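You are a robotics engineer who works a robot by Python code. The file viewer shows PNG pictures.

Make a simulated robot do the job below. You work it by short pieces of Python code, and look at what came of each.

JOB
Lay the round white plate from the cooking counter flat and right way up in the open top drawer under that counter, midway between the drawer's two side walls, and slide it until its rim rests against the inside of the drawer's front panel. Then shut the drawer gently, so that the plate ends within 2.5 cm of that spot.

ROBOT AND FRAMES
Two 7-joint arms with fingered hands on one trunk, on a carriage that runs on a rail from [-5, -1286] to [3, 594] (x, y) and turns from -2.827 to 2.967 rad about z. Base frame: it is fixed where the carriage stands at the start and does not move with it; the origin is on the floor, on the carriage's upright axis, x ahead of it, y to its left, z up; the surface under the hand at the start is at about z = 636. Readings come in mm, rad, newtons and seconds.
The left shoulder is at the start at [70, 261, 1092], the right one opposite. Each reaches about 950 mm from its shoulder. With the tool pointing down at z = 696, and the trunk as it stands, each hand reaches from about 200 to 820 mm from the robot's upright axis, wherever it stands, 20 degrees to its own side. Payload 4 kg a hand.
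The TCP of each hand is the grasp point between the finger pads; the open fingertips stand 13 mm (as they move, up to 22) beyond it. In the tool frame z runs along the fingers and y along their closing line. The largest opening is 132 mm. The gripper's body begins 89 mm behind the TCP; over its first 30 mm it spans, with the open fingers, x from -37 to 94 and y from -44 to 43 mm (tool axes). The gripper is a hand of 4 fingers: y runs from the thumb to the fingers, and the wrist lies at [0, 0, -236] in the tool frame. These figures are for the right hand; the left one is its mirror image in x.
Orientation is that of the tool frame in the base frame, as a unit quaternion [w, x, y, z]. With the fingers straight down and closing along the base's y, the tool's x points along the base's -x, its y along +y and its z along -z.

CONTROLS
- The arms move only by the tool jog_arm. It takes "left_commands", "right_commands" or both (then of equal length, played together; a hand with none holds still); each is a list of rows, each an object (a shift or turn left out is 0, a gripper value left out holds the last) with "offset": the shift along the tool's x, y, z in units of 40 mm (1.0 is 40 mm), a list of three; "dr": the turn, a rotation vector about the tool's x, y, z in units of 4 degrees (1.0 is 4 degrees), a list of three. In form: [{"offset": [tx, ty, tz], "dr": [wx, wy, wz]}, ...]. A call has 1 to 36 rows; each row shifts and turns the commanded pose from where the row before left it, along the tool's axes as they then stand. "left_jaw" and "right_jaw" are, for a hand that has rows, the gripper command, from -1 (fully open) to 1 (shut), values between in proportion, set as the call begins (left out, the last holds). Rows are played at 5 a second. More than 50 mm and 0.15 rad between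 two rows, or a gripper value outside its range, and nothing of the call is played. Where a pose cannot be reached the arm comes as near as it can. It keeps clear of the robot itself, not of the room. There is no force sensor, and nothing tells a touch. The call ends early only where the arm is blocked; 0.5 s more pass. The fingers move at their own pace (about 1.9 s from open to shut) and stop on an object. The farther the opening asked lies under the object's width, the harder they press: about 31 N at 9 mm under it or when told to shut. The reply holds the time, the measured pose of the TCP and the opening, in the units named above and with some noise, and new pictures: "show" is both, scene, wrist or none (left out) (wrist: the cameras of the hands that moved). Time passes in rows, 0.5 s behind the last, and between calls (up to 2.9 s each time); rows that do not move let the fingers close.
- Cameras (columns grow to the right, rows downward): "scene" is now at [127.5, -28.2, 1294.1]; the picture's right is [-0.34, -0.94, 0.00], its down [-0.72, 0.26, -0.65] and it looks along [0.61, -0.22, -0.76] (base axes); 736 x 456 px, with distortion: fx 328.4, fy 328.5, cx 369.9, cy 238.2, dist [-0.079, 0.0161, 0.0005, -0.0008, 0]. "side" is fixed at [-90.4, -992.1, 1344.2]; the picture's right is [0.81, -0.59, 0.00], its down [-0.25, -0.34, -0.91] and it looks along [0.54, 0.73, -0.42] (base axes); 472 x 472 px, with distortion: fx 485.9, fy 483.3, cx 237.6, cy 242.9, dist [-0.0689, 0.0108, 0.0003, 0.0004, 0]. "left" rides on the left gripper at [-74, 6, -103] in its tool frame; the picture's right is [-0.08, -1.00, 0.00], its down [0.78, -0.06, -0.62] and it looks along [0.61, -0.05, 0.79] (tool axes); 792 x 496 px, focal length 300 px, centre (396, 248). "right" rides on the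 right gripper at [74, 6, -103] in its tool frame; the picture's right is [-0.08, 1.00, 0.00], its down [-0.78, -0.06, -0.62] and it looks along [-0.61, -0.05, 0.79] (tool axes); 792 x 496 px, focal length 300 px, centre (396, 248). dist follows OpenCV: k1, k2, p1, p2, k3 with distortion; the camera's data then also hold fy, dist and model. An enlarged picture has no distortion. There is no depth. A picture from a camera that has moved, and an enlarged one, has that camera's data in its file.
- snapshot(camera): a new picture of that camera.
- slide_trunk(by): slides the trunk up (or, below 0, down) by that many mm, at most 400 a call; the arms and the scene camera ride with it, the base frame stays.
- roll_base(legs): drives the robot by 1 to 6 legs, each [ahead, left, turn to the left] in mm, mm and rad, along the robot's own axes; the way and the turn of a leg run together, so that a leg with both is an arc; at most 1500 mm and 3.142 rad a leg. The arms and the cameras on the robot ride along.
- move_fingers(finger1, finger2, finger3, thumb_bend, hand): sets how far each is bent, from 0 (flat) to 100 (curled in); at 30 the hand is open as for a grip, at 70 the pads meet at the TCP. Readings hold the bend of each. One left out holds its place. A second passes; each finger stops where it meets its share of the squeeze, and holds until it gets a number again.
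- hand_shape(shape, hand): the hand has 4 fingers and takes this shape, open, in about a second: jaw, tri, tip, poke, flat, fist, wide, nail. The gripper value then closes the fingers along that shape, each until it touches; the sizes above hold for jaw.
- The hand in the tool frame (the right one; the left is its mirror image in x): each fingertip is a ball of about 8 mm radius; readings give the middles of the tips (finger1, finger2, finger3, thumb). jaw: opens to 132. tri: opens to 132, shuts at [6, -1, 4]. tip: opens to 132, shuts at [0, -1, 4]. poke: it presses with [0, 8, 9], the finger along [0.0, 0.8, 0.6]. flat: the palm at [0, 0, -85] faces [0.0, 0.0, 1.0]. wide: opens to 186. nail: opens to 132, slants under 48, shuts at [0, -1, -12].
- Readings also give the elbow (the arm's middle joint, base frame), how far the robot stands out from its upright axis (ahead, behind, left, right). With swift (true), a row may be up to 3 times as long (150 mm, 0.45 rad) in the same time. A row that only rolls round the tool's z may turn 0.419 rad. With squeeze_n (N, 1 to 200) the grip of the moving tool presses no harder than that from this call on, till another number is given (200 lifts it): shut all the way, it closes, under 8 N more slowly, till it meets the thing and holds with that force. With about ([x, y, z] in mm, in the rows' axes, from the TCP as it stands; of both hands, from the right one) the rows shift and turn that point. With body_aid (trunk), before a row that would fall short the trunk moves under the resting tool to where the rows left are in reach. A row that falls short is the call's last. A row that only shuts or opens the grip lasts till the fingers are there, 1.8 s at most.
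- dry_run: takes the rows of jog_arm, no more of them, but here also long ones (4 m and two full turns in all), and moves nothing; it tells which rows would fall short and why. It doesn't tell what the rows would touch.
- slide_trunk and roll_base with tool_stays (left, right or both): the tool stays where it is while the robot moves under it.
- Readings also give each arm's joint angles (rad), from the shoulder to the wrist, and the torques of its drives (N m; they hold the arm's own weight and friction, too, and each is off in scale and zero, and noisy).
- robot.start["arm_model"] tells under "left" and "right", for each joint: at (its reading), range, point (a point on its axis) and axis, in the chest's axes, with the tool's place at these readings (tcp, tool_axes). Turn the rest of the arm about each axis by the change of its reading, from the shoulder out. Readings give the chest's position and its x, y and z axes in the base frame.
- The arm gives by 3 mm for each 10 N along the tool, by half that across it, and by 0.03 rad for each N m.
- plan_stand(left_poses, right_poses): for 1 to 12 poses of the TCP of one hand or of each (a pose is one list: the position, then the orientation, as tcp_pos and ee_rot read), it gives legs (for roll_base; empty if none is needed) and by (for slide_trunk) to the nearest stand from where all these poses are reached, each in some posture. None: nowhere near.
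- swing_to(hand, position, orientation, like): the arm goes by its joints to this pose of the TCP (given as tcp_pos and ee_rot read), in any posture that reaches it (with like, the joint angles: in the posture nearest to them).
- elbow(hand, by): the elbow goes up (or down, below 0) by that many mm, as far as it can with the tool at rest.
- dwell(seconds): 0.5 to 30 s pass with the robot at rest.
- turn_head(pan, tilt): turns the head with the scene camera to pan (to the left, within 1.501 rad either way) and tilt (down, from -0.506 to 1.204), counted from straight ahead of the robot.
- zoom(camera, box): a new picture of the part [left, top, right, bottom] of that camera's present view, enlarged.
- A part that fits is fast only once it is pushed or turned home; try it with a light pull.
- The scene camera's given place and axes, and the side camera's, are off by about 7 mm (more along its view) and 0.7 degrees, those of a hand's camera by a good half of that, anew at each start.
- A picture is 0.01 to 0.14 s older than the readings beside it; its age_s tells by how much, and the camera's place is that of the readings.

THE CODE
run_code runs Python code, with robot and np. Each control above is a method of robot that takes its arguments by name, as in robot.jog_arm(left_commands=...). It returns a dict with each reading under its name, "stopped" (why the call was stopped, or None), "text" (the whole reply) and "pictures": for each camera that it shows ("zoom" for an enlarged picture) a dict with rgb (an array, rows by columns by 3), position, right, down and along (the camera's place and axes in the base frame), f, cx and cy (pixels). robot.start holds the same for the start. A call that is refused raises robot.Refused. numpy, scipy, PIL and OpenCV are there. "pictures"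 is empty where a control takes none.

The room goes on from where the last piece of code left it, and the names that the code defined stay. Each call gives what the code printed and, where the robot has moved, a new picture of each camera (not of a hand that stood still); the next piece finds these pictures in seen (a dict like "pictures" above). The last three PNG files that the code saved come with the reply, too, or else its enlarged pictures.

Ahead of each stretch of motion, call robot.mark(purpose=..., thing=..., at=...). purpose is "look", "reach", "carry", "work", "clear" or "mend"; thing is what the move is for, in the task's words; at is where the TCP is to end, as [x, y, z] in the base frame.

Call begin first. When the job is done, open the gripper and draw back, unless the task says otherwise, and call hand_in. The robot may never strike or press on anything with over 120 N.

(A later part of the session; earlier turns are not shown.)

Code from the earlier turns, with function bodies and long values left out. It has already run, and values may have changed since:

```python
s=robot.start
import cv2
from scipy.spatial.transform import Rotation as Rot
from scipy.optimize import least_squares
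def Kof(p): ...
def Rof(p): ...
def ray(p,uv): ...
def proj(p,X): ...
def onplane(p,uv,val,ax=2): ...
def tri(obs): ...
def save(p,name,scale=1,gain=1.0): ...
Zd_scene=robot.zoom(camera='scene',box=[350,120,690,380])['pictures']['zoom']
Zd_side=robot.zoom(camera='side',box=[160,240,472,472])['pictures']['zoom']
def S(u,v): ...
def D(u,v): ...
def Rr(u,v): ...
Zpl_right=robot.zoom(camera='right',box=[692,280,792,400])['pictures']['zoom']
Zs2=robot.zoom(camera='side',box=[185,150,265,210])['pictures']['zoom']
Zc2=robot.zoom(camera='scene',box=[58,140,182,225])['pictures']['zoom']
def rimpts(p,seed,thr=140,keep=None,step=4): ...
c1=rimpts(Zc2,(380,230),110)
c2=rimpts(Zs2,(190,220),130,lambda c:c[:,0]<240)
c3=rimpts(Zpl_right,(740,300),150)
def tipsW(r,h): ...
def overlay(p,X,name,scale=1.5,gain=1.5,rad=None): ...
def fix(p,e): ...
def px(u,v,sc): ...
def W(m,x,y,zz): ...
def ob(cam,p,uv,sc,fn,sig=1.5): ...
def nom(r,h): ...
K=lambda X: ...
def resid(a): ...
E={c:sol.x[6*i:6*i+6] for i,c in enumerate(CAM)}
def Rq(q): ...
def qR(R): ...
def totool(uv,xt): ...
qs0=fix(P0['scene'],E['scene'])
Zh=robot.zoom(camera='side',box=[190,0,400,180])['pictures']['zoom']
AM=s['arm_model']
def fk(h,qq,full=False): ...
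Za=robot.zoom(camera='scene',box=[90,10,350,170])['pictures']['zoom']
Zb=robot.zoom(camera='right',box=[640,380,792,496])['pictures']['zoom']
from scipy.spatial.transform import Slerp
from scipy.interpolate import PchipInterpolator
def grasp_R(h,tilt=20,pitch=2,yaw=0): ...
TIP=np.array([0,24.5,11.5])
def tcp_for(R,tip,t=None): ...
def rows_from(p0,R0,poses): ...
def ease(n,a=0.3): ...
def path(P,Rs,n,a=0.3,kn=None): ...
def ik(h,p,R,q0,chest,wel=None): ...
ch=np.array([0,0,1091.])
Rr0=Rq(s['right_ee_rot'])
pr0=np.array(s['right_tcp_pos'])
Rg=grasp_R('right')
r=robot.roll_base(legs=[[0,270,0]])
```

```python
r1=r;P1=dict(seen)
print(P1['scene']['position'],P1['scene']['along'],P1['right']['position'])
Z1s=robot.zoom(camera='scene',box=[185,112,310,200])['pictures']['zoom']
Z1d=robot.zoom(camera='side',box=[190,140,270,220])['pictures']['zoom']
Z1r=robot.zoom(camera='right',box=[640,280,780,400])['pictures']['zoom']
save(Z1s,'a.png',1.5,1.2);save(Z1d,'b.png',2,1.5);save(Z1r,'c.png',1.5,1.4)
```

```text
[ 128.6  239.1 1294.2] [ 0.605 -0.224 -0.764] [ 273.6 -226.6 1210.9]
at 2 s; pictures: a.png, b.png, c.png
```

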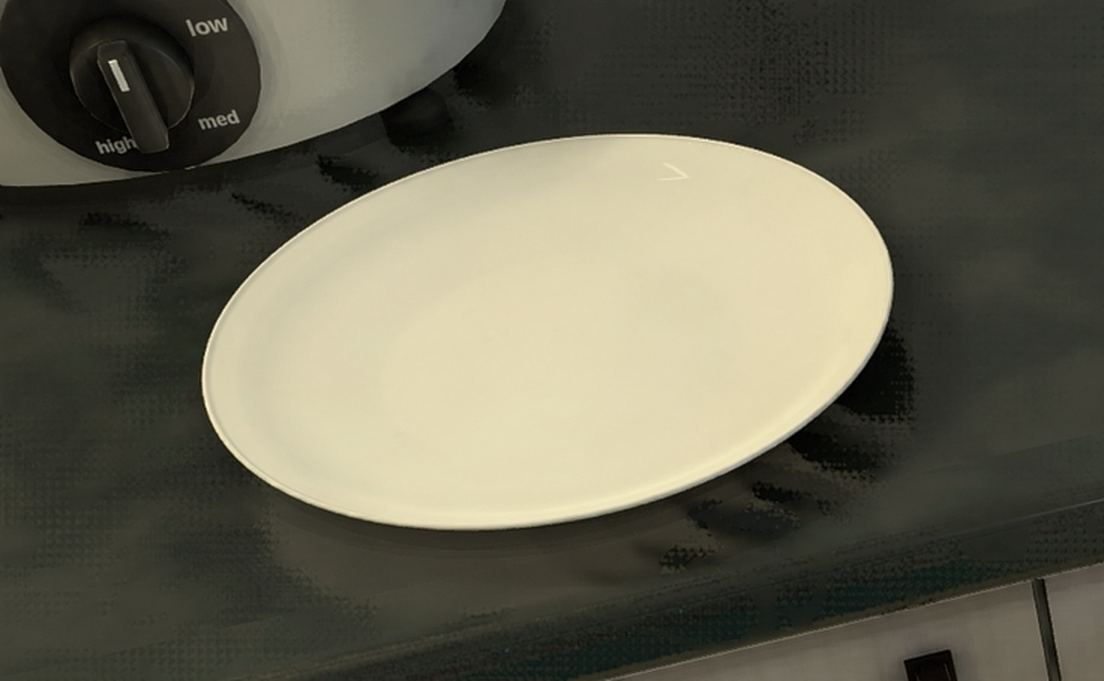

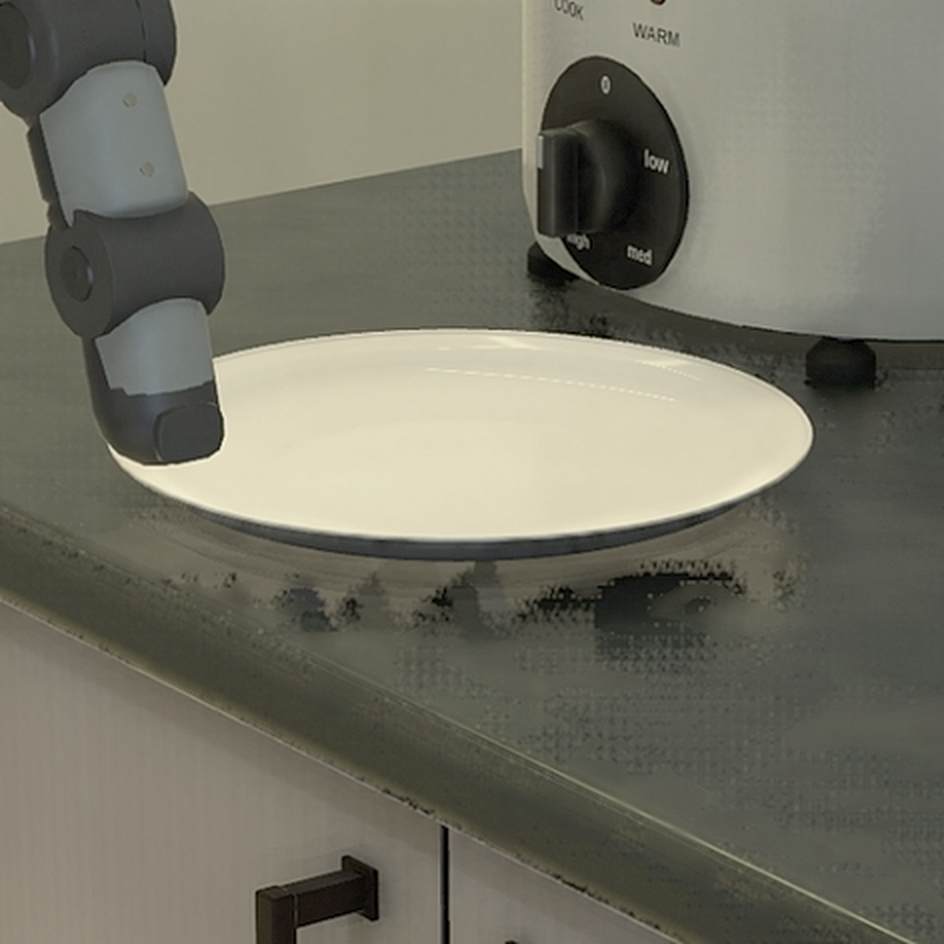

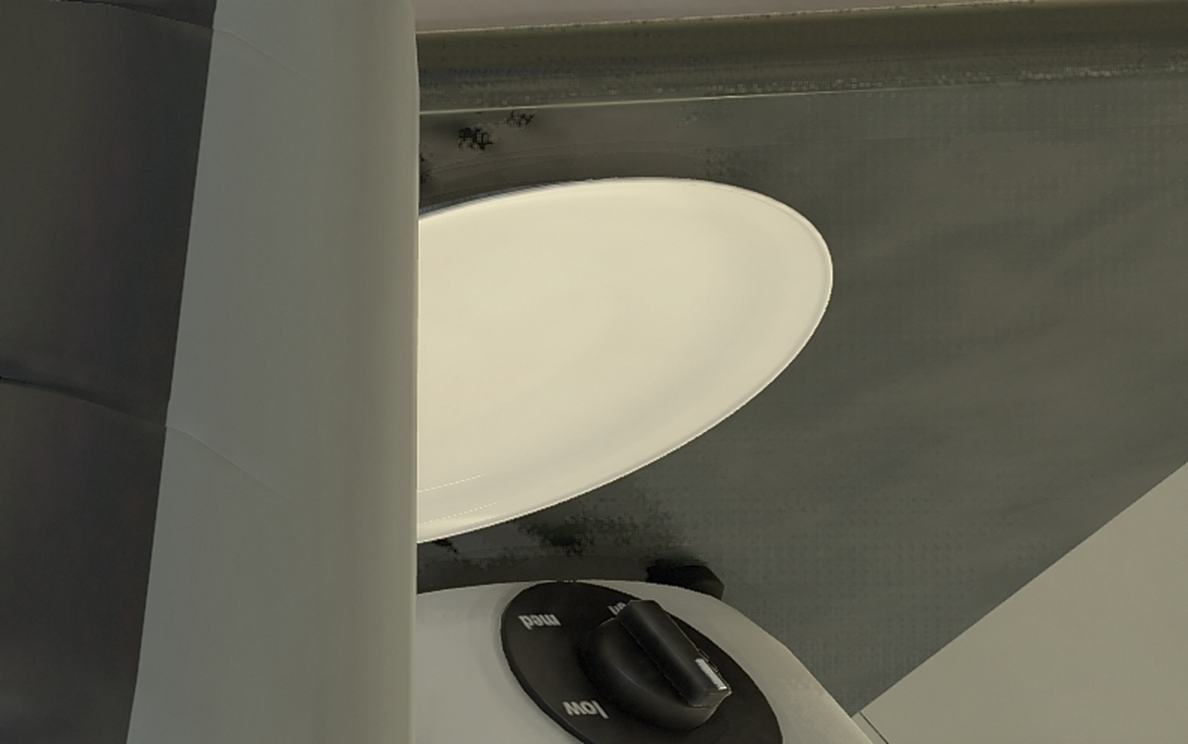

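```python
d1=rimpts(Z1s,(370,220),110);d2=rimpts(Z1d,(250,215),130,lambda c:c[:,0]>125);d3=rimpts(Z1r,(400,230),165,lambda c:c[:,0]>290)
views=[(fix(Zc2,E['scene']),c1),(fix(Zs2,E['side']),c2),(fix(Zpl_right,E['right']),c3),(fix(Z1s,E['scene']),d1),(fix(Z1d,E['side']),d2),(fix(Z1r,E['right']),d3)]
def circ(p,c,zz,x0=(800,270,100)):
    X=onplane(p,c,zz);r=least_squares(lambda a:np.hypot(X[:,0]-a[0],X[:,1]-a[1])-a[2],x0,loss='soft_l1');return r.x.round(1).tolist(),round(float(np.std(r.fun)),2)
for zz in(869,871,873):
    print(zz,[circ(p,c,zz) for p,c in views])
print('knob tip',tri([(fix(Z1s,E['scene']),px(118,75,1.5)),(fix(Z1d,E['side']),px(540,152,2)),(fix(Z1r,E['right']),px(711,675,1.5))]))
print('foot bottom',onplane(fix(Z1d,E['side']),px(841,386,2),852), tri([(fix(Z1s,E['scene']),px(420,125,1.5)),(fix(Z1d,E['side']),px(841,370,2))]))
print('pan handle end',tri([(fix(Za,E['scene']),px(357,250,1.5)),(fix(Zb,E['right']),px(1184,550,1.5)),(fix(P1['scene'],E['scene']),(298,45))]))
print('stain',tri([(fix(Zd_scene,E['scene']),px(256,41,1.5)),(fix(Zd_side,E['side']),px(684,231,2)),(fix(P1['right'],E['right']),(332.5,345.3))]))
ch=np.array([1,267.,1091.5])
Rg=grasp_R('right')
pst=tcp_for(Rg,(690,95,960))
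qg,e=ik('right',pst,Rg,np.array([1.7,0.4,-1.6,0.9,-1.0,1.3,-1.0]),ch);print(pst,qg,e)
q0=np.array(r1['right_joint angles'])
for t in np.linspace(0,1,11):
    tcp,Rt,P,_=fk('right',q0+(qg-q0)*t,True);print(round(t,1),(tcp+ch).round(0),Rt[:,2].round(2),'elb',(P[3]+ch).round(0),'wr',(P[5]+ch).round(0))
```

```text
869 [([819.0, 271.8, 100.7], 0.27), ([819.5, 276.4, 99.3], 0.45), ([819.7, 273.4, 99.2], 0.28), ([819.0, 269.0, 100.8], 0.35), ([818.7, 275.0, 99.5], 0.74), ([817.0, 272.9, 96.4], 0.74)]
871 [([815.8, 270.4, 100.2], 0.27), ([815.7, 271.1, 98.9], 0.45), ([816.5, 268.9, 98.6], 0.27), ([815.8, 268.9, 100.3], 0.35), ([814.9, 269.7, 99.1], 0.73), ([813.8, 270.1, 95.9], 0.74)]
873 [([812.6, 269.0, 99.8], 0.27), ([811.9, 265.8, 98.5], 0.45), ([813.3, 264.5, 98.0], 0.27), ([812.6, 268.7, 99.8], 0.35), ([811.2, 264.5, 98.7], 0.73), ([810.6, 267.2, 95.3], 0.73)]
knob tip (array([922.012, 373.035, 913.261]), array([0.4, 1.1, 1.3]))
foot bottom [969.398 286.041 852.   ] (array([980.087, 299.669, 850.969]), array([0.9, 0.9]))
pan handle end (array([ 895.909,  105.438, 1049.914]), array([0.6, 1.2, 1.1]))
stain (array([ 796.486, -397.986,  852.321]), array([1.2, 0.5, 1.3]))
[689.33  114.089 979.174] [ 1.768  0.506 -1.697  0.997 -1.116  1.447 -1.099] 0.00023091650295404997
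0.0 [ 349. -232. 1105.] [-0.  0. -1.] elb [  16. -253. 1355.] wr [ 349. -232. 1342.]
0.1 [ 359. -268. 1079.] [ 0.1   0.16 -0.98] elb [   2. -302. 1293.] wr [ 335. -307. 1311.]
0.2 [ 380. -286. 1040.] [ 0.17  0.31 -0.93] elb [   9. -337. 1226.] wr [ 340. -360. 1261.]
0.3 [ 414. -284.  998.] [ 0.2   0.44 -0.87] elb [  36. -360. 1162.] wr [ 366. -388. 1205.]
0.4 [ 458. -259.  960.] [ 0.2   0.54 -0.82] elb [  81. -367. 1109.] wr [ 411. -387. 1152.]
0.5 [ 509. -215.  932.] [ 0.16  0.62 -0.77] elb [ 140. -361. 1070.] wr [ 470. -360. 1114.]
0.6 [ 559. -155.  918.] [ 0.1   0.65 -0.75] elb [ 206. -341. 1051.] wr [ 534. -308. 1096.]
0.7 [604. -86. 917.] [ 0.04  0.64 -0.77] elb [ 271. -307. 1052.] wr [ 593. -237. 1099.]
0.8 [640. -15. 928.] [-0.    0.58 -0.81] elb [ 330. -263. 1072.] wr [ 641. -153. 1120.]
0.9 [668.  53. 949.] [-0.01  0.48 -0.88] elb [ 377. -209. 1108.] wr [ 671.  -61. 1156.]
1.0 [689. 114. 979.] [ 0.03  0.34 -0.94] elb [ 406. -147. 1155.] wr [ 682.   33. 1201.]
at 2 s; pictures: none, as the robot has not moved
```

```python
pst=tcp_for(Rg,(680,90,975))
qg,e=ik('right',pst,Rg,np.array([1.7,0.45,-1.65,1.0,-1.1,1.4,-1.05]),ch);print(pst,qg,e)
robot.mark(purpose='reach',thing='round white plate',at=pst.round(0).tolist())
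r=robot.swing_to(hand='right',position=pst.tolist(),orientation=qR(Rg).tolist(),like=qg.tolist())
print(r['text'])
CMD={'right':(pst.copy(),Rg.copy()),'left':(np.array([541.8,179.8,1222.8]),Rq([0,0.002,1,-0.001]))}
```

```text
[679.33  109.089 994.174] [ 1.78   0.533 -1.663  1.038 -1.134  1.475 -1.072] 0.00012229123089292155
t: 6.2
left_tcp_pos: [542.2, 178.8, 1223.0]
left_ee_rot: [0.0, 0.002, 1.0, -0.001]
left_grip_width: 131.7
left_shape: jaw
left_bend: [30.0, 30.0, 30.0, 30.0]
left_fingertips: [[-22.9, 73.5, 5.0], [-0.5, 73.3, 4.9], [23.5, 74.2, 5.1], [-0.5, -75.3, 4.8]]
left_joint angles: [2.222, -0.236, -1.724, 0.445, -1.0, 2.004, -0.81]
left_joint torques: [20.09, 4.74, 3.07, -3.75, 0.7, 0.07, 0.26]
left_elbow: [353.6, 408.8, 1309.6]
right_tcp_pos: [678.4, 109.3, 993.9]
right_ee_rot: [-0.173, 0.985, 0.005, 0.018]
right_grip_width: 131.9
right_shape: jaw
right_bend: [30.0, 30.0, 30.0, 30.0]
right_fingertips: [[22.5, 73.9, 5.3], [0.0, 74.7, 4.8], [-23.1, 74.5, 5.2], [-0.1, -75.4, 3.8]]
right_joint angles: [1.765, 0.527, -1.637, 1.035, -1.155, 1.482, -1.072]
right_joint torques: [22.26, -0.36, 9.46, -0.9, 1.12, -0.27, 0.07]
right_elbow: [399.7, -153.3, 1157.1]
trunk travel left (down, up): [-569.0, 371.0]
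robot x, y, heading: [0.1, 261.7, -0.01]
stands out: [775.0, 219.0, 537.0, 1763.0]
chest position: [0.4, 266.5, 1094.4]
chest axes: [[1.0, -0.0047, -0.0001], [0.0047, 1.0, 0.0], [0.0001, 0.0, 1.0]]
head pan, tilt: [-0.349, 0.869]
at 6 s; pictures: scene, right, side
```

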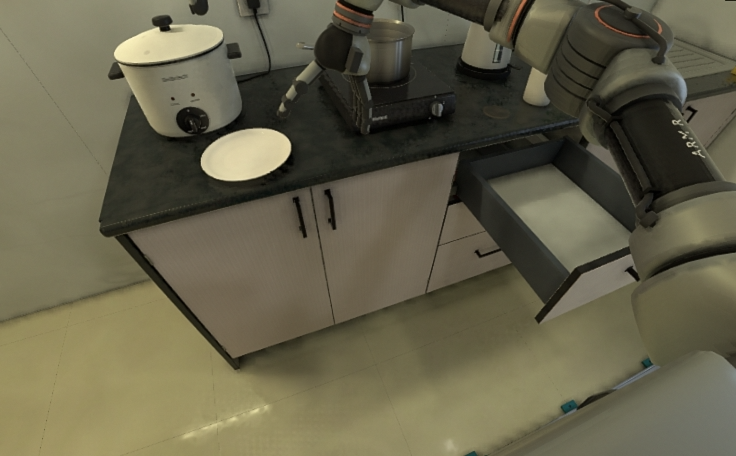

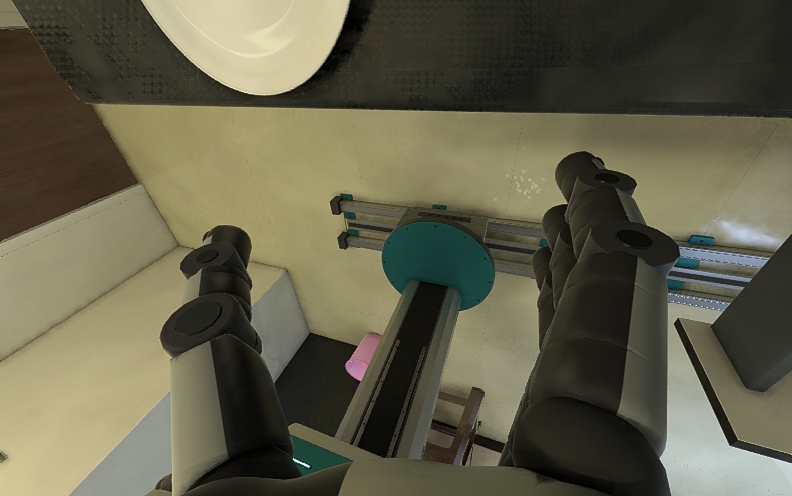

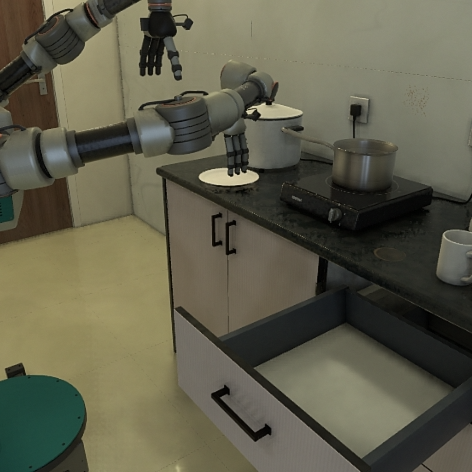

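```python
r2=r;P2=dict(seen)
Z2r=robot.zoom(camera='right',box=[120,0,400,130])['pictures']['zoom']
save(Z2r,'a.png',1.5,1.0)
e1=rimpts(P2['right'],(260,40),130,step=3)
for zz in(869,871,873): print(zz,circ(fix(P2['right'],E['right']),e1,zz))
print('counter edge',[onplane(fix(P2['right'],E['right']),[(100,103),(400,110),(780,117)],zz).round(0).tolist() for zz in(845,852)])
Rd=grasp_R('left',20,10)
NEAR=np.array([23,24.5,11.5])
pL,RL=CMD['left']
pa=tcp_for(Rd,(762,270,900),NEAR)
psL=path([pL,(640,275,1120),pa+(-12,4,60),pa],[RL,grasp_R('left',10,6),Rd,Rd],16,kn=[0,.42,.84,1])
for p,R in psL: print(p.round(0),end=' ')
d=robot.dry_run(left_commands=rows_from(pL,RL,psL));print(d['text'])
```

```text
869 ([820.0, 266.7, 100.7], 0.21)
871 ([819.4, 264.9, 99.8], 0.21)
873 ([818.9, 263.1, 98.9], 0.21)
counter edge [[[708.0, 539.0, 845.0], [703.0, 155.0, 845.0], [701.0, -78.0, 845.0]], [[709.0, 526.0, 852.0], [704.0, 153.0, 852.0], [702.0, -74.0, 852.0]]]
[ 544.  185. 1220.] [ 552.  198. 1212.] [ 565.  218. 1199.] [ 581.  239. 1182.] [ 600.  258. 1162.] [ 620.  271. 1141.] [ 640.  275. 1120.] [ 665.  273. 1096.] [ 695.  270. 1071.] [ 724.  265. 1045.] [ 750.  260. 1017.] [767. 256. 990.] [775. 253. 964.] [779. 252. 942.] [781. 251. 928.] [781. 251. 923.] every row is in reach
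left fingertips at the last pose, as now bent (base frame): [[809.0, 319.0, 898.0], [787.0, 319.0, 894.0], [764.0, 319.0, 890.0], [778.0, 178.0, 945.0]]
at 6 s; pictures: scene, side, a.png
```

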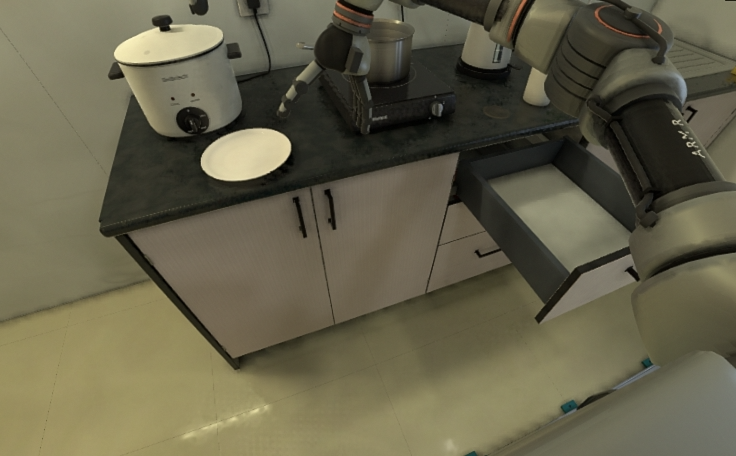

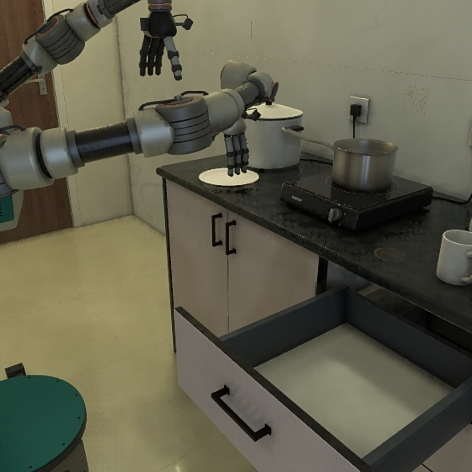

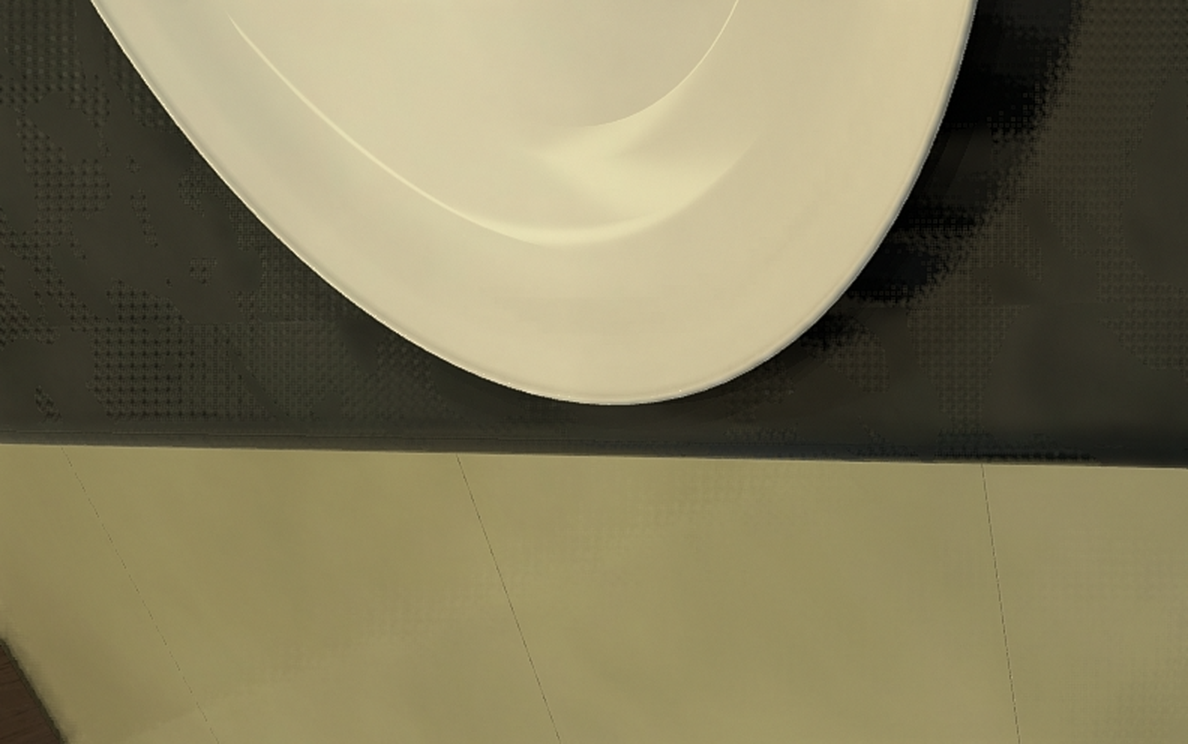

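```python
def go(left=None,right=None,show='both',**kw):
    a={}
    for h,ps in(('left',left),('right',right)):
        if ps is not None: a[h+'_commands']=rows_from(*CMD[h],ps)
    r=robot.jog_arm(show=show,**a,**kw)
    for h,ps in(('left',left),('right',right)):
        if ps is not None:
            CMD[h]=(np.array(ps[-1][0]),ps[-1][1])
            dp=np.array(r[h+'_tcp_pos'])-CMD[h][0];dr=np.degrees(Rot.from_matrix(Rq(r[h+'_ee_rot'])@CMD[h][1].T).as_rotvec())
            print(h,'tcp',r[h+'_tcp_pos'],'err',dp.round(1),dr.round(2),'\n  tips',tipsW(r,h).round(1).tolist(),'\n  tool',r[h+'_fingertips'],r[h+'_bend'],'\n  q',r[h+'_joint angles'],'tau',r[h+'_joint torques'],'elbow',r[h+'_elbow'])
    print('t',r['t'],'stopped',r['stopped'],'chest',r['chest position'])
    if r['stopped']: print(r['text'])
    return r
def dry(left=None,right=None):
    a={}
    for h,ps in(('left',left),('right',right)):
        if ps is not None: a[h+'_commands']=rows_from(*CMD[h],ps)
    t=robot.dry_run(**a)['text'];print(t);return t
pa=tcp_for(Rd,(763,268,896),NEAR)
psL=path([pL,(640,278,1120),pa+(-12,6,60),pa],[RL,grasp_R('left',10,6),Rd,Rd],16,kn=[0,.42,.84,1])
robot.mark(purpose='reach',thing='round white plate',at=pa.round(0).tolist())
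r=go(left=psL,left_jaw=0.5)
```

```text
left tcp [782.2, 247.8, 918.6] err [-0.1 -1.1 -0.3] [ 0.23  0.07 -0.09] 
  tips [[806.6, 268.5, 909.7], [784.3, 268.4, 906.1], [762.2, 268.9, 901.8], [780.7, 222.7, 925.5]] 
  tool [[-22.4, 23.9, 5.2], [0.1, 23.7, 4.9], [22.6, 24.2, 5.2], [0.2, -26.0, 1.9]] [60.0, 60.0, 60.0, 60.0] 
  q [1.62, -0.099, -1.696, 0.204, -1.147, 1.333, -1.326] tau [27.19, -1.08, 2.37, -1.16, 0.92, -0.24, 0.29] elbow [440.2, 459.3, 1108.6]
t 9.8 stopped None chest [0.2, 266.3, 1094.4]
at 10 s; pictures: scene, left, side
```

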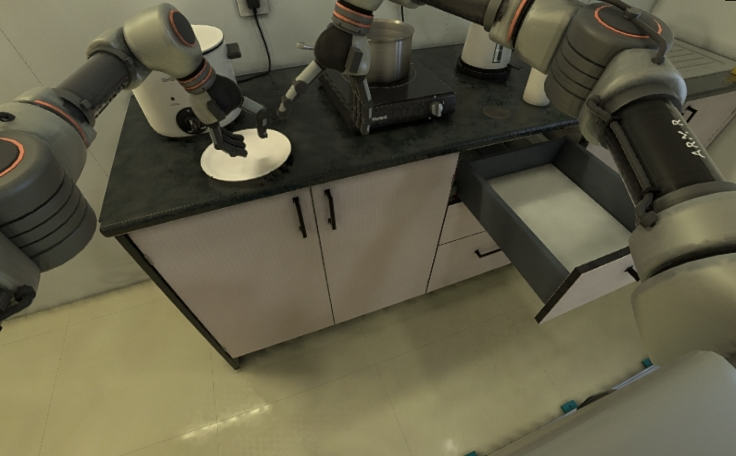

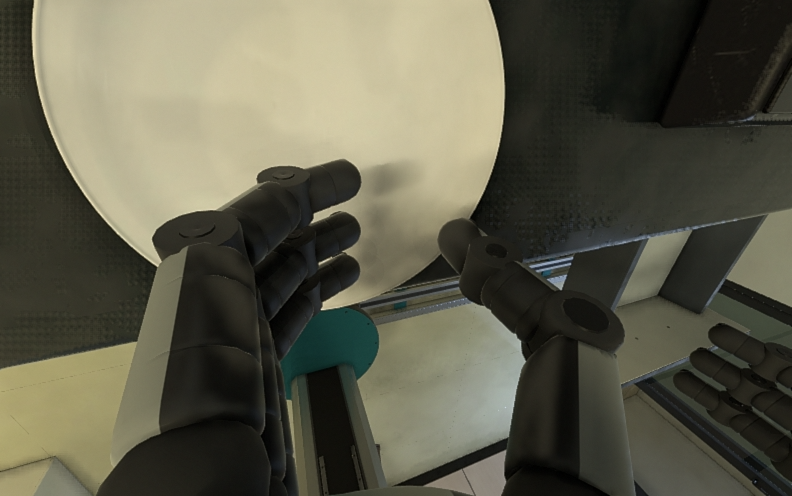

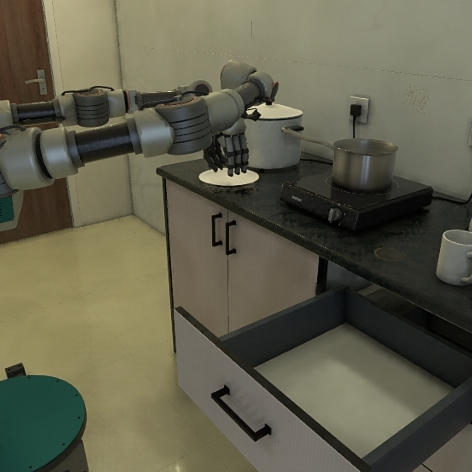

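```python
r3=r;P3=dict(seen)
f1=rimpts(P3['left'],(300,80),85,lambda c:(c[:,1]<205)&((c[:,0]<130)|(c[:,0]>470)),step=3)
ql=fix(P3['left'],E['left'])
for zz in(867,869,871,873): print(zz,circ(ql,f1,zz))
Z3l=robot.zoom(camera='left',box=[130,130,640,400])['pictures']['zoom']
Z3s=robot.zoom(camera='scene',box=[175,70,320,195])['pictures']['zoom']
Z3r=robot.snapshot(camera='right')['pictures']['right']
overlay(fix(Z3l,E['left']),tipsW(r3,'left'),'a.png',1.5,1.9,rad=8)
overlay(fix(Z3s,E['scene']),tipsW(r3,'left'),'b.png',1.5,1.7,rad=8)
overlay(fix(Z3r,E['right']),tipsW(r3,'left'),'c.png',1.5,1.5,rad=8)
```

```text
867 ([813.8, 264.8, 103.2], 0.24)
869 ([814.2, 265.1, 101.9], 0.24)
871 ([814.5, 265.3, 100.6], 0.23)
873 ([814.8, 265.6, 99.2], 0.23)
at 10 s; pictures: a.png, b.png, c.png
```

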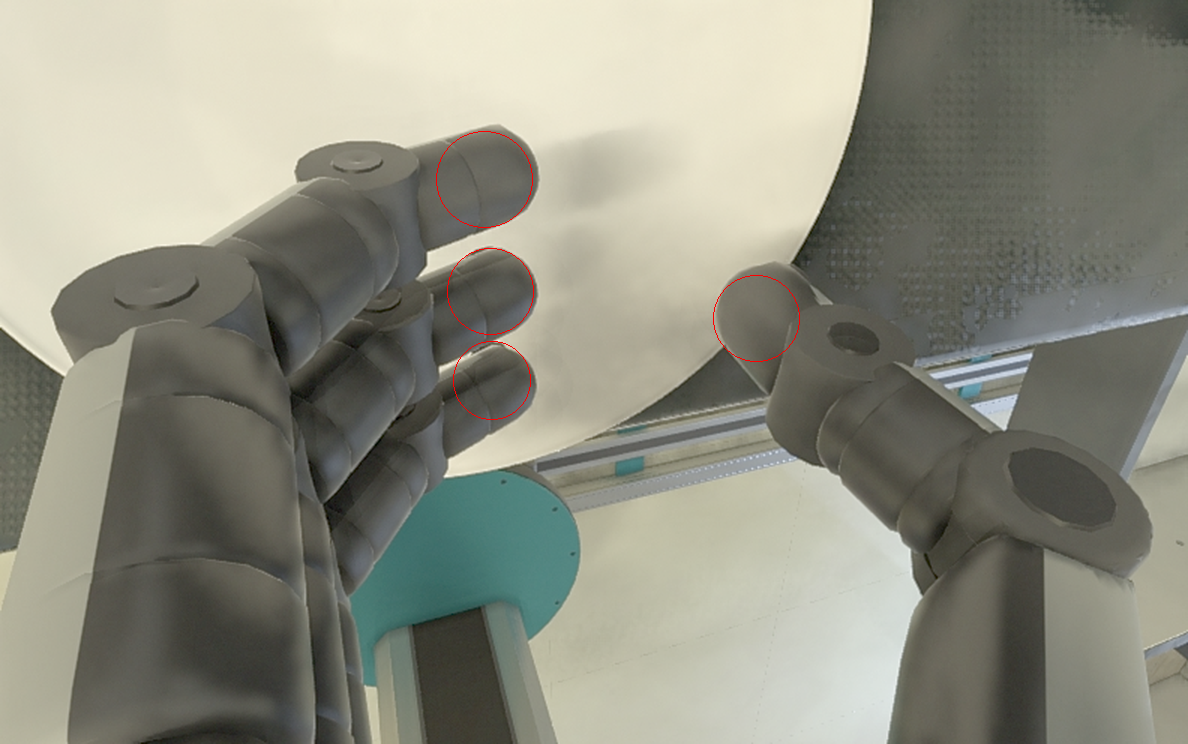

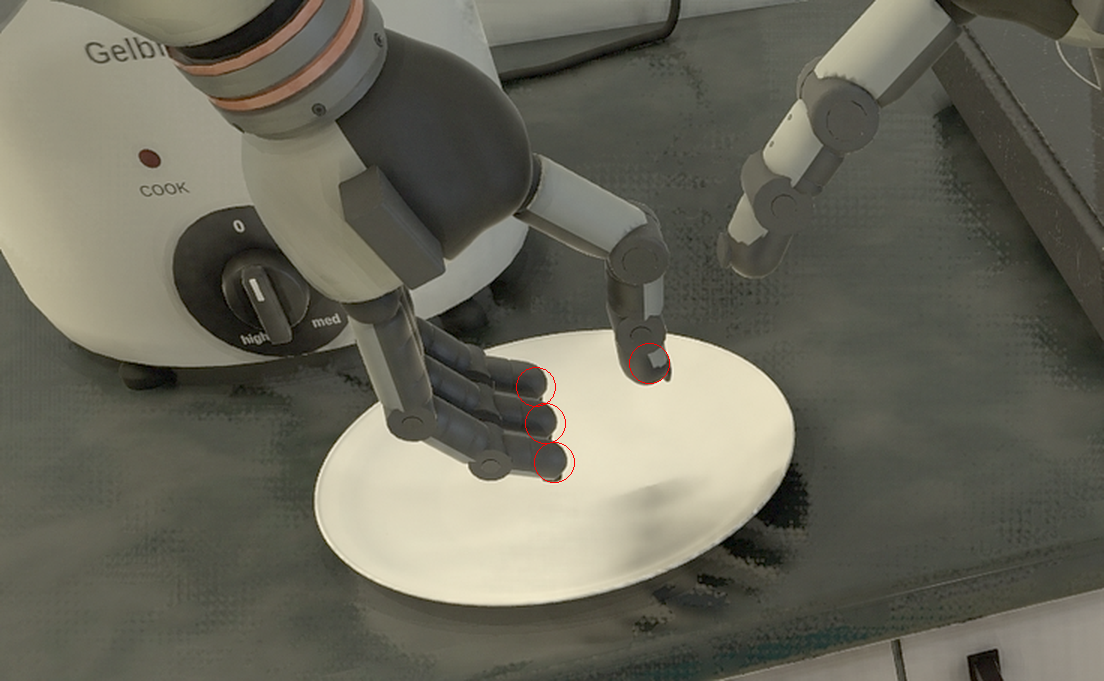

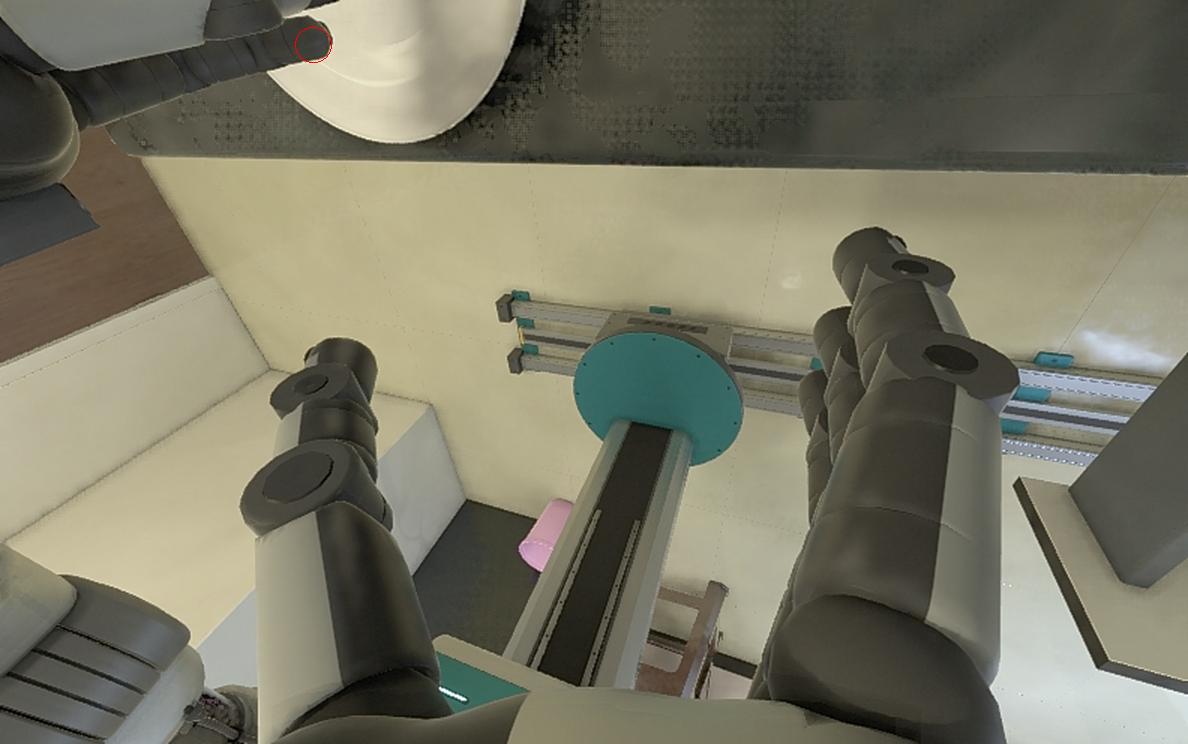

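```python
def intool(p,uv,r,h,xt):
    R=Rq(r[h+'_ee_rot']);o=R.T@(p['position']-np.array(r[h+'_tcp_pos']));v=R.T@ray(p,uv)
    return (o+v*(xt-o[0])/v[0]).round(1)
q=fix(Z3l,E['left'])
print('DIP',intool(q,px(357,160,1.5),r3,'left',-33),'PIP',intool(q,px(155,288,1.5),r3,'left',-34),'tip',intool(q,px(489,176,1.5),r3,'left',-23))
print('thumb DIP',intool(q,px(855,338,1.5),r3,'left',-11),'PIP',intool(q,px(1063,487,1.5),r3,'left',-13))
q=fix(Z3s,E['scene'])
print('DIP',intool(q,px(490,466,1.5),r3,'left',33),'PIP',intool(q,px(411,423,1.5),r3,'left',34),'tip',intool(q,px(548,461,1.5),r3,'left',23))
```

```text
DIP [-33.   37.9 -13. ] PIP [-34.   47.3 -46.3] tip [-23.   23.2   5.5]
thumb DIP [-11.  -36.3 -17. ] PIP [-13.  -53.4 -46.9]
DIP [ 33.   40.5 -15.8] PIP [ 34.   50.  -49.1] tip [23.  25.5  2.7]
at 10 s; pictures: none, as the robot has not moved
```

```python
TIP=np.array([0,24,5.1]);NEAR=np.array([23,24,5.1])
p0=CMD['left'][0]
w=[p0,tcp_for(Rd,(761,267,876),NEAR),tcp_for(Rd,(750,267,869.5),NEAR),tcp_for(Rd,(684,267,869.5),NEAR)]
psL=path(w,[Rd]*4,13,a=0.2)
print([ (p+Rd@NEAR).round(0).tolist() for p,_ in psL])
robot.mark(purpose='work',thing='round white plate',at=w[-1].round(0).tolist())
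r=go(left=psL)
```

```text
[[762.0, 269.0, 898.0], [762.0, 268.0, 890.0], [761.0, 267.0, 881.0], [760.0, 267.0, 874.0], [751.0, 267.0, 870.0], [742.0, 267.0, 870.0], [733.0, 267.0, 870.0], [724.0, 267.0, 870.0], [714.0, 267.0, 870.0], [705.0, 267.0, 870.0], [695.0, 267.0, 870.0], [687.0, 267.0, 870.0], [684.0, 267.0, 870.0]]
left tcp [704.9, 246.7, 888.2] err [0.5 0.5 1.9] [ 0.33 -0.13  0.07] 
  tips [[729.2, 267.5, 879.4], [707.0, 267.4, 875.8], [684.9, 267.7, 871.4], [703.5, 221.6, 895.0]] 
  tool [[-22.4, 23.9, 5.2], [0.1, 23.7, 4.9], [22.6, 24.2, 5.2], [0.2, -26.0, 1.9]] [60.0, 60.0, 60.0, 60.0] 
  q [1.644, 0.208, -1.744, 0.948, -1.264, 1.133, -0.909] tau [23.97, -1.7, 6.32, -0.81, 0.67, 0.16, 0.29] elbow [443.9, 570.1, 1122.2]
t 12.9 stopped None chest [2.2, 267.0, 1097.2]
at 13 s; pictures: scene, left, side
```

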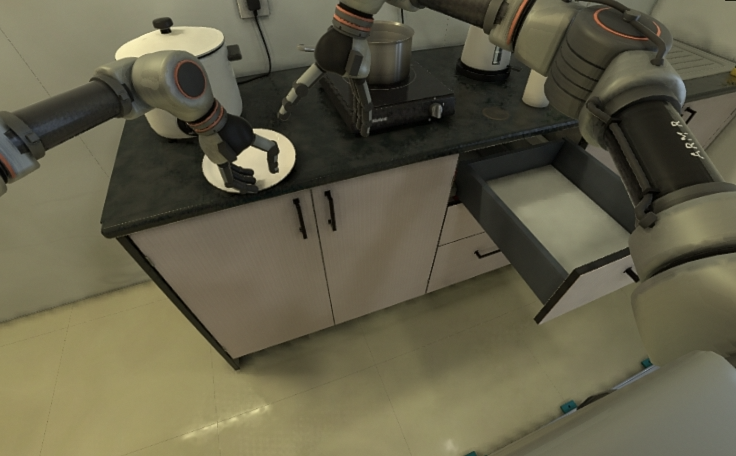

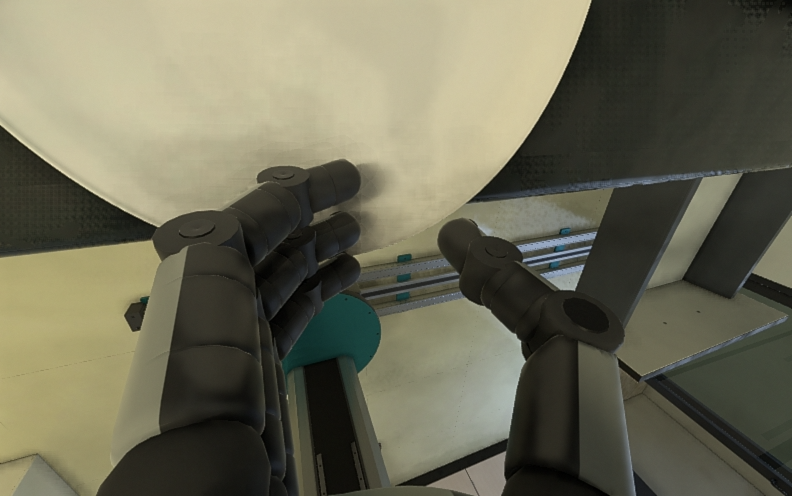

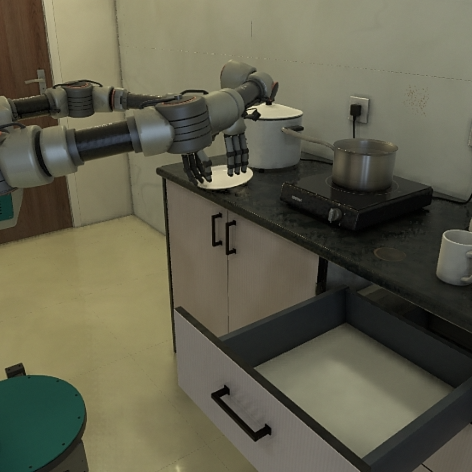

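```python
r4=r;P4=dict(seen)
Z4d=robot.zoom(camera='side',box=[178,135,262,219])['pictures']['zoom']
Z4s=robot.zoom(camera='scene',box=[185,110,320,205])['pictures']['zoom']
Z4r=robot.snapshot(camera='right')['pictures']['right']
save(Z4d,'a.png',2,1.5);save(Z4s,'b.png',1.5,1.5);save(Z4r,'c.png',1.5,1.5)
```

```text
at 13 s; pictures: a.png, b.png, c.png
```

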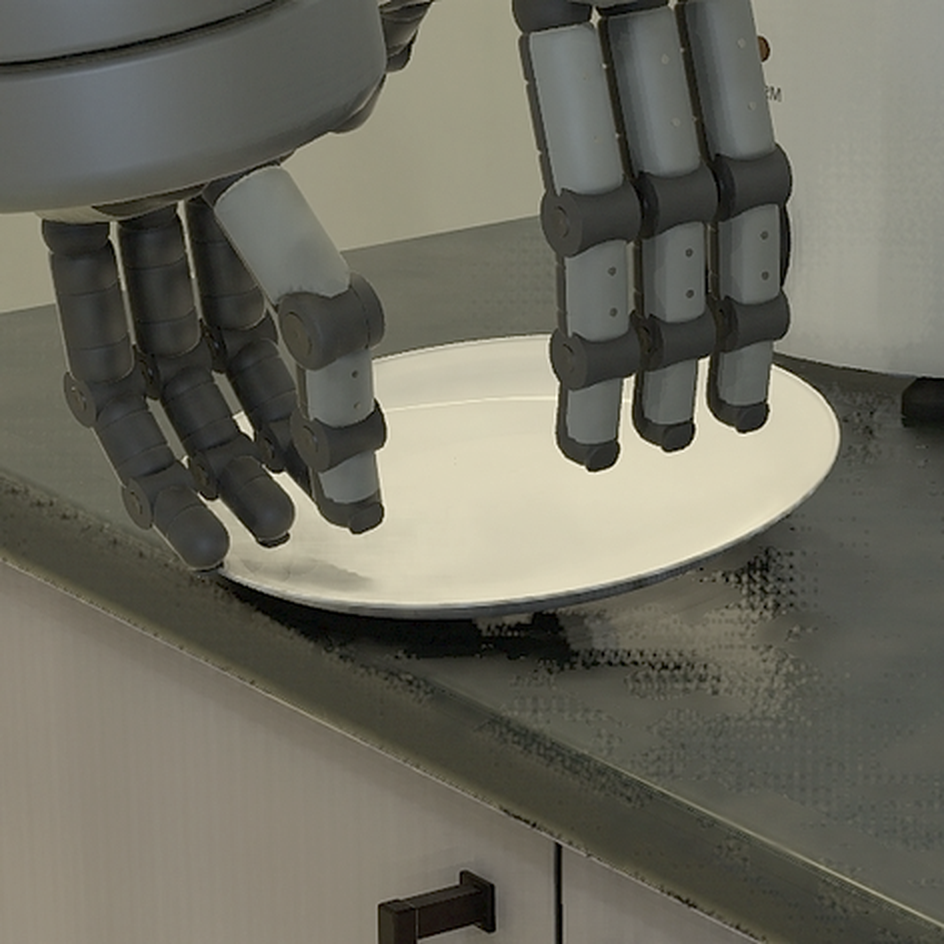

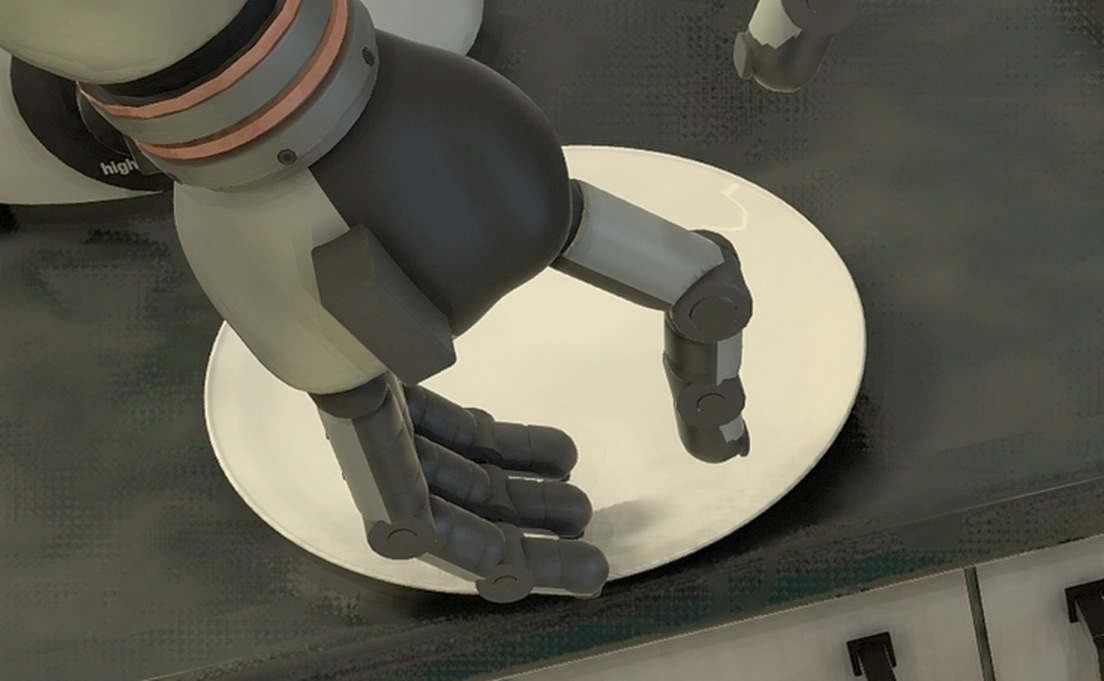

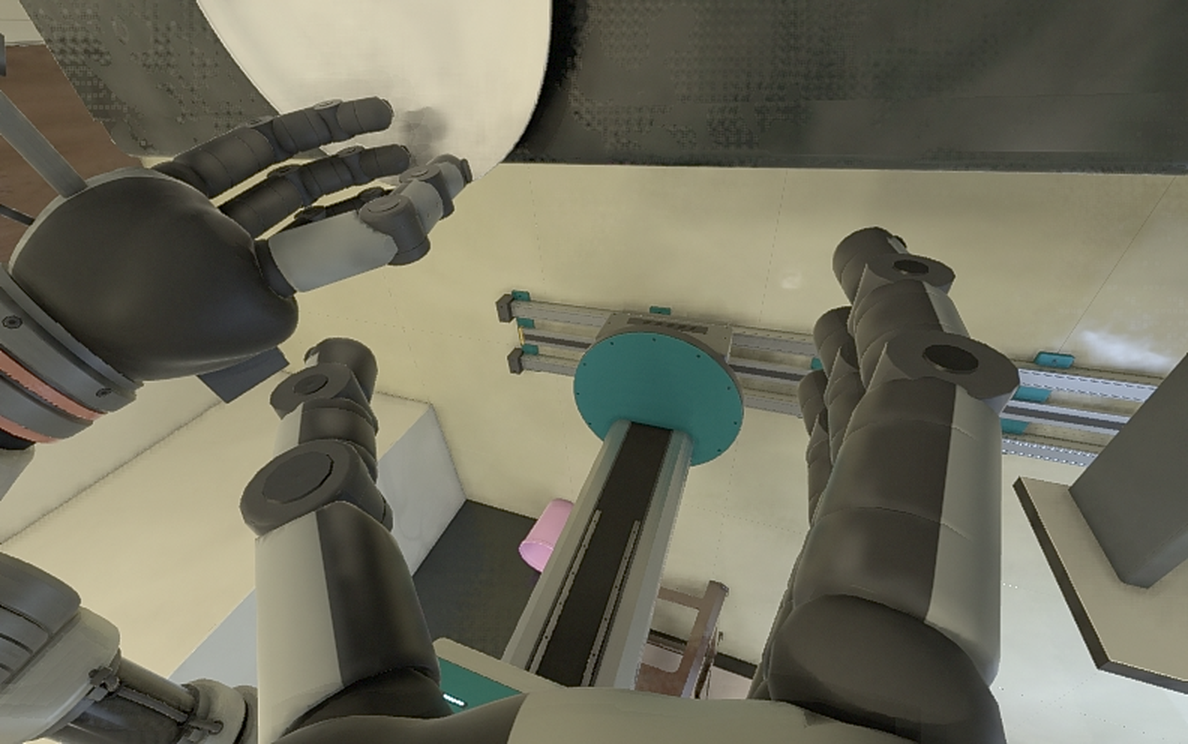

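```python
def rimcircle(a,n=360,rad=None):
    c=np.array(a[:3]);R=Rot.from_rotvec([a[3],a[4],0]).as_matrix();t=np.linspace(0,2*np.pi,n,endpoint=False)
    return c+(PR if rad is None else rad)*np.c_[np.cos(t),np.sin(t),0*t]@R.T
PR=99.8
def edgefit(views,a0,flat=False,iters=4,win=(14,8,5,4),fixz=None,verbose=True,gmin=6):
    a=np.array(a0,float)
    for it in range(iters):
        data=[]
        for p in views:
            g=cv2.GaussianBlur(cv2.cvtColor(p['rgb'],cv2.COLOR_RGB2GRAY).astype(np.float32),(0,0),0.9)
            X=rimcircle(a,180);dep=(X-p['position'])@p['along']
            uv=proj(p,X);tn=np.roll(uv,-1,0)-np.roll(uv,1,0);nn=np.c_[tn[:,1],-tn[:,0]];nn/=np.linalg.norm(nn,axis=1)[:,None]
            uv2=proj(p,rimcircle(a,180,PR+1));sgn=np.sign(((uv2-uv)*nn).sum(1));nn*=sgn[:,None]
            pts=[]
            for u,n_,dd in zip(uv,nn,dep):
                if dd<20: continue
                wpx=max(3,win[it]*p['f']/dd*0.6);ss=np.arange(-wpx,wpx,0.5);xy=u+ss[:,None]*n_
                if xy.min()<2 or xy[:,0].max()>g.shape[1]-3 or xy[:,1].max()>g.shape[0]-3: continue
                v=cv2.remap(g,xy[:,0].astype(np.float32)[None],xy[:,1].astype(np.float32)[None],cv2.INTER_LINEAR)[0]
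                gr=-np.gradient(v);k=gr.argmax()
                if gr[k]>gmin/2 and 1<k<len(ss)-2 and v[:k].max()>75: pts.append(xy[k])
            if len(pts)>3: data.append((p,np.array(pts)))
        def full(b):
            if flat: return np.array([b[0],b[1],b[2] if fixz is None else fixz,0,0])
            return b
        def f(b):
            b=full(b);c=b[:3];n=Rot.from_rotvec([b[3],b[4],0]).as_matrix()[:,2];r=[]
            for p,pts in data:
                v=ray(p,pts);t=((c-p['position'])@n)/(v@n);X=p['position']+v*t[:,None]
                r.append((np.linalg.norm(X-c,axis=1)-PR)*np.sqrt(np.abs(v@n)))
            return np.concatenate(r)
        so=least_squares(f,a[:3] if flat else a,loss='cauchy',f_scale=1.0,x_scale=[1,1,1] if flat else [1,1,1,.01,.01]);a=full(so.x)
    if verbose: print('plate',a[:3].round(1),'tilt deg',np.degrees(a[3:]).round(1),'n',[len(d[1]) for d in data],'mad',np.median(np.abs(so.fun)).round(2))
    return a
V4=[fix(Z4d,E['side']),fix(Z4s,E['scene']),fix(Z4r,E['right']),fix(P4['left'],E['left'])]
a4=edgefit(V4,[778,265,879,0,-0.14],win=(25,14,8,5))
overlay(V4[0],rimcircle(a4,60),'a.png',2);overlay(V4[1],rimcircle(a4,60),'b.png');overlay(V4[3],rimcircle(a4,120),'c.png')
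print(rimcircle(a4,4))
```

```text
plate [785.7 264.6 878.4] tilt deg [ 0.8 -8.4] n [109, 132, 42, 22] mad 0.42
[[884.466 264.494 892.928]
 [785.632 364.386 879.753]
 [686.999 264.696 863.823]
 [785.834 164.805 876.997]]
at 13 s; pictures: a.png, b.png, c.png
```

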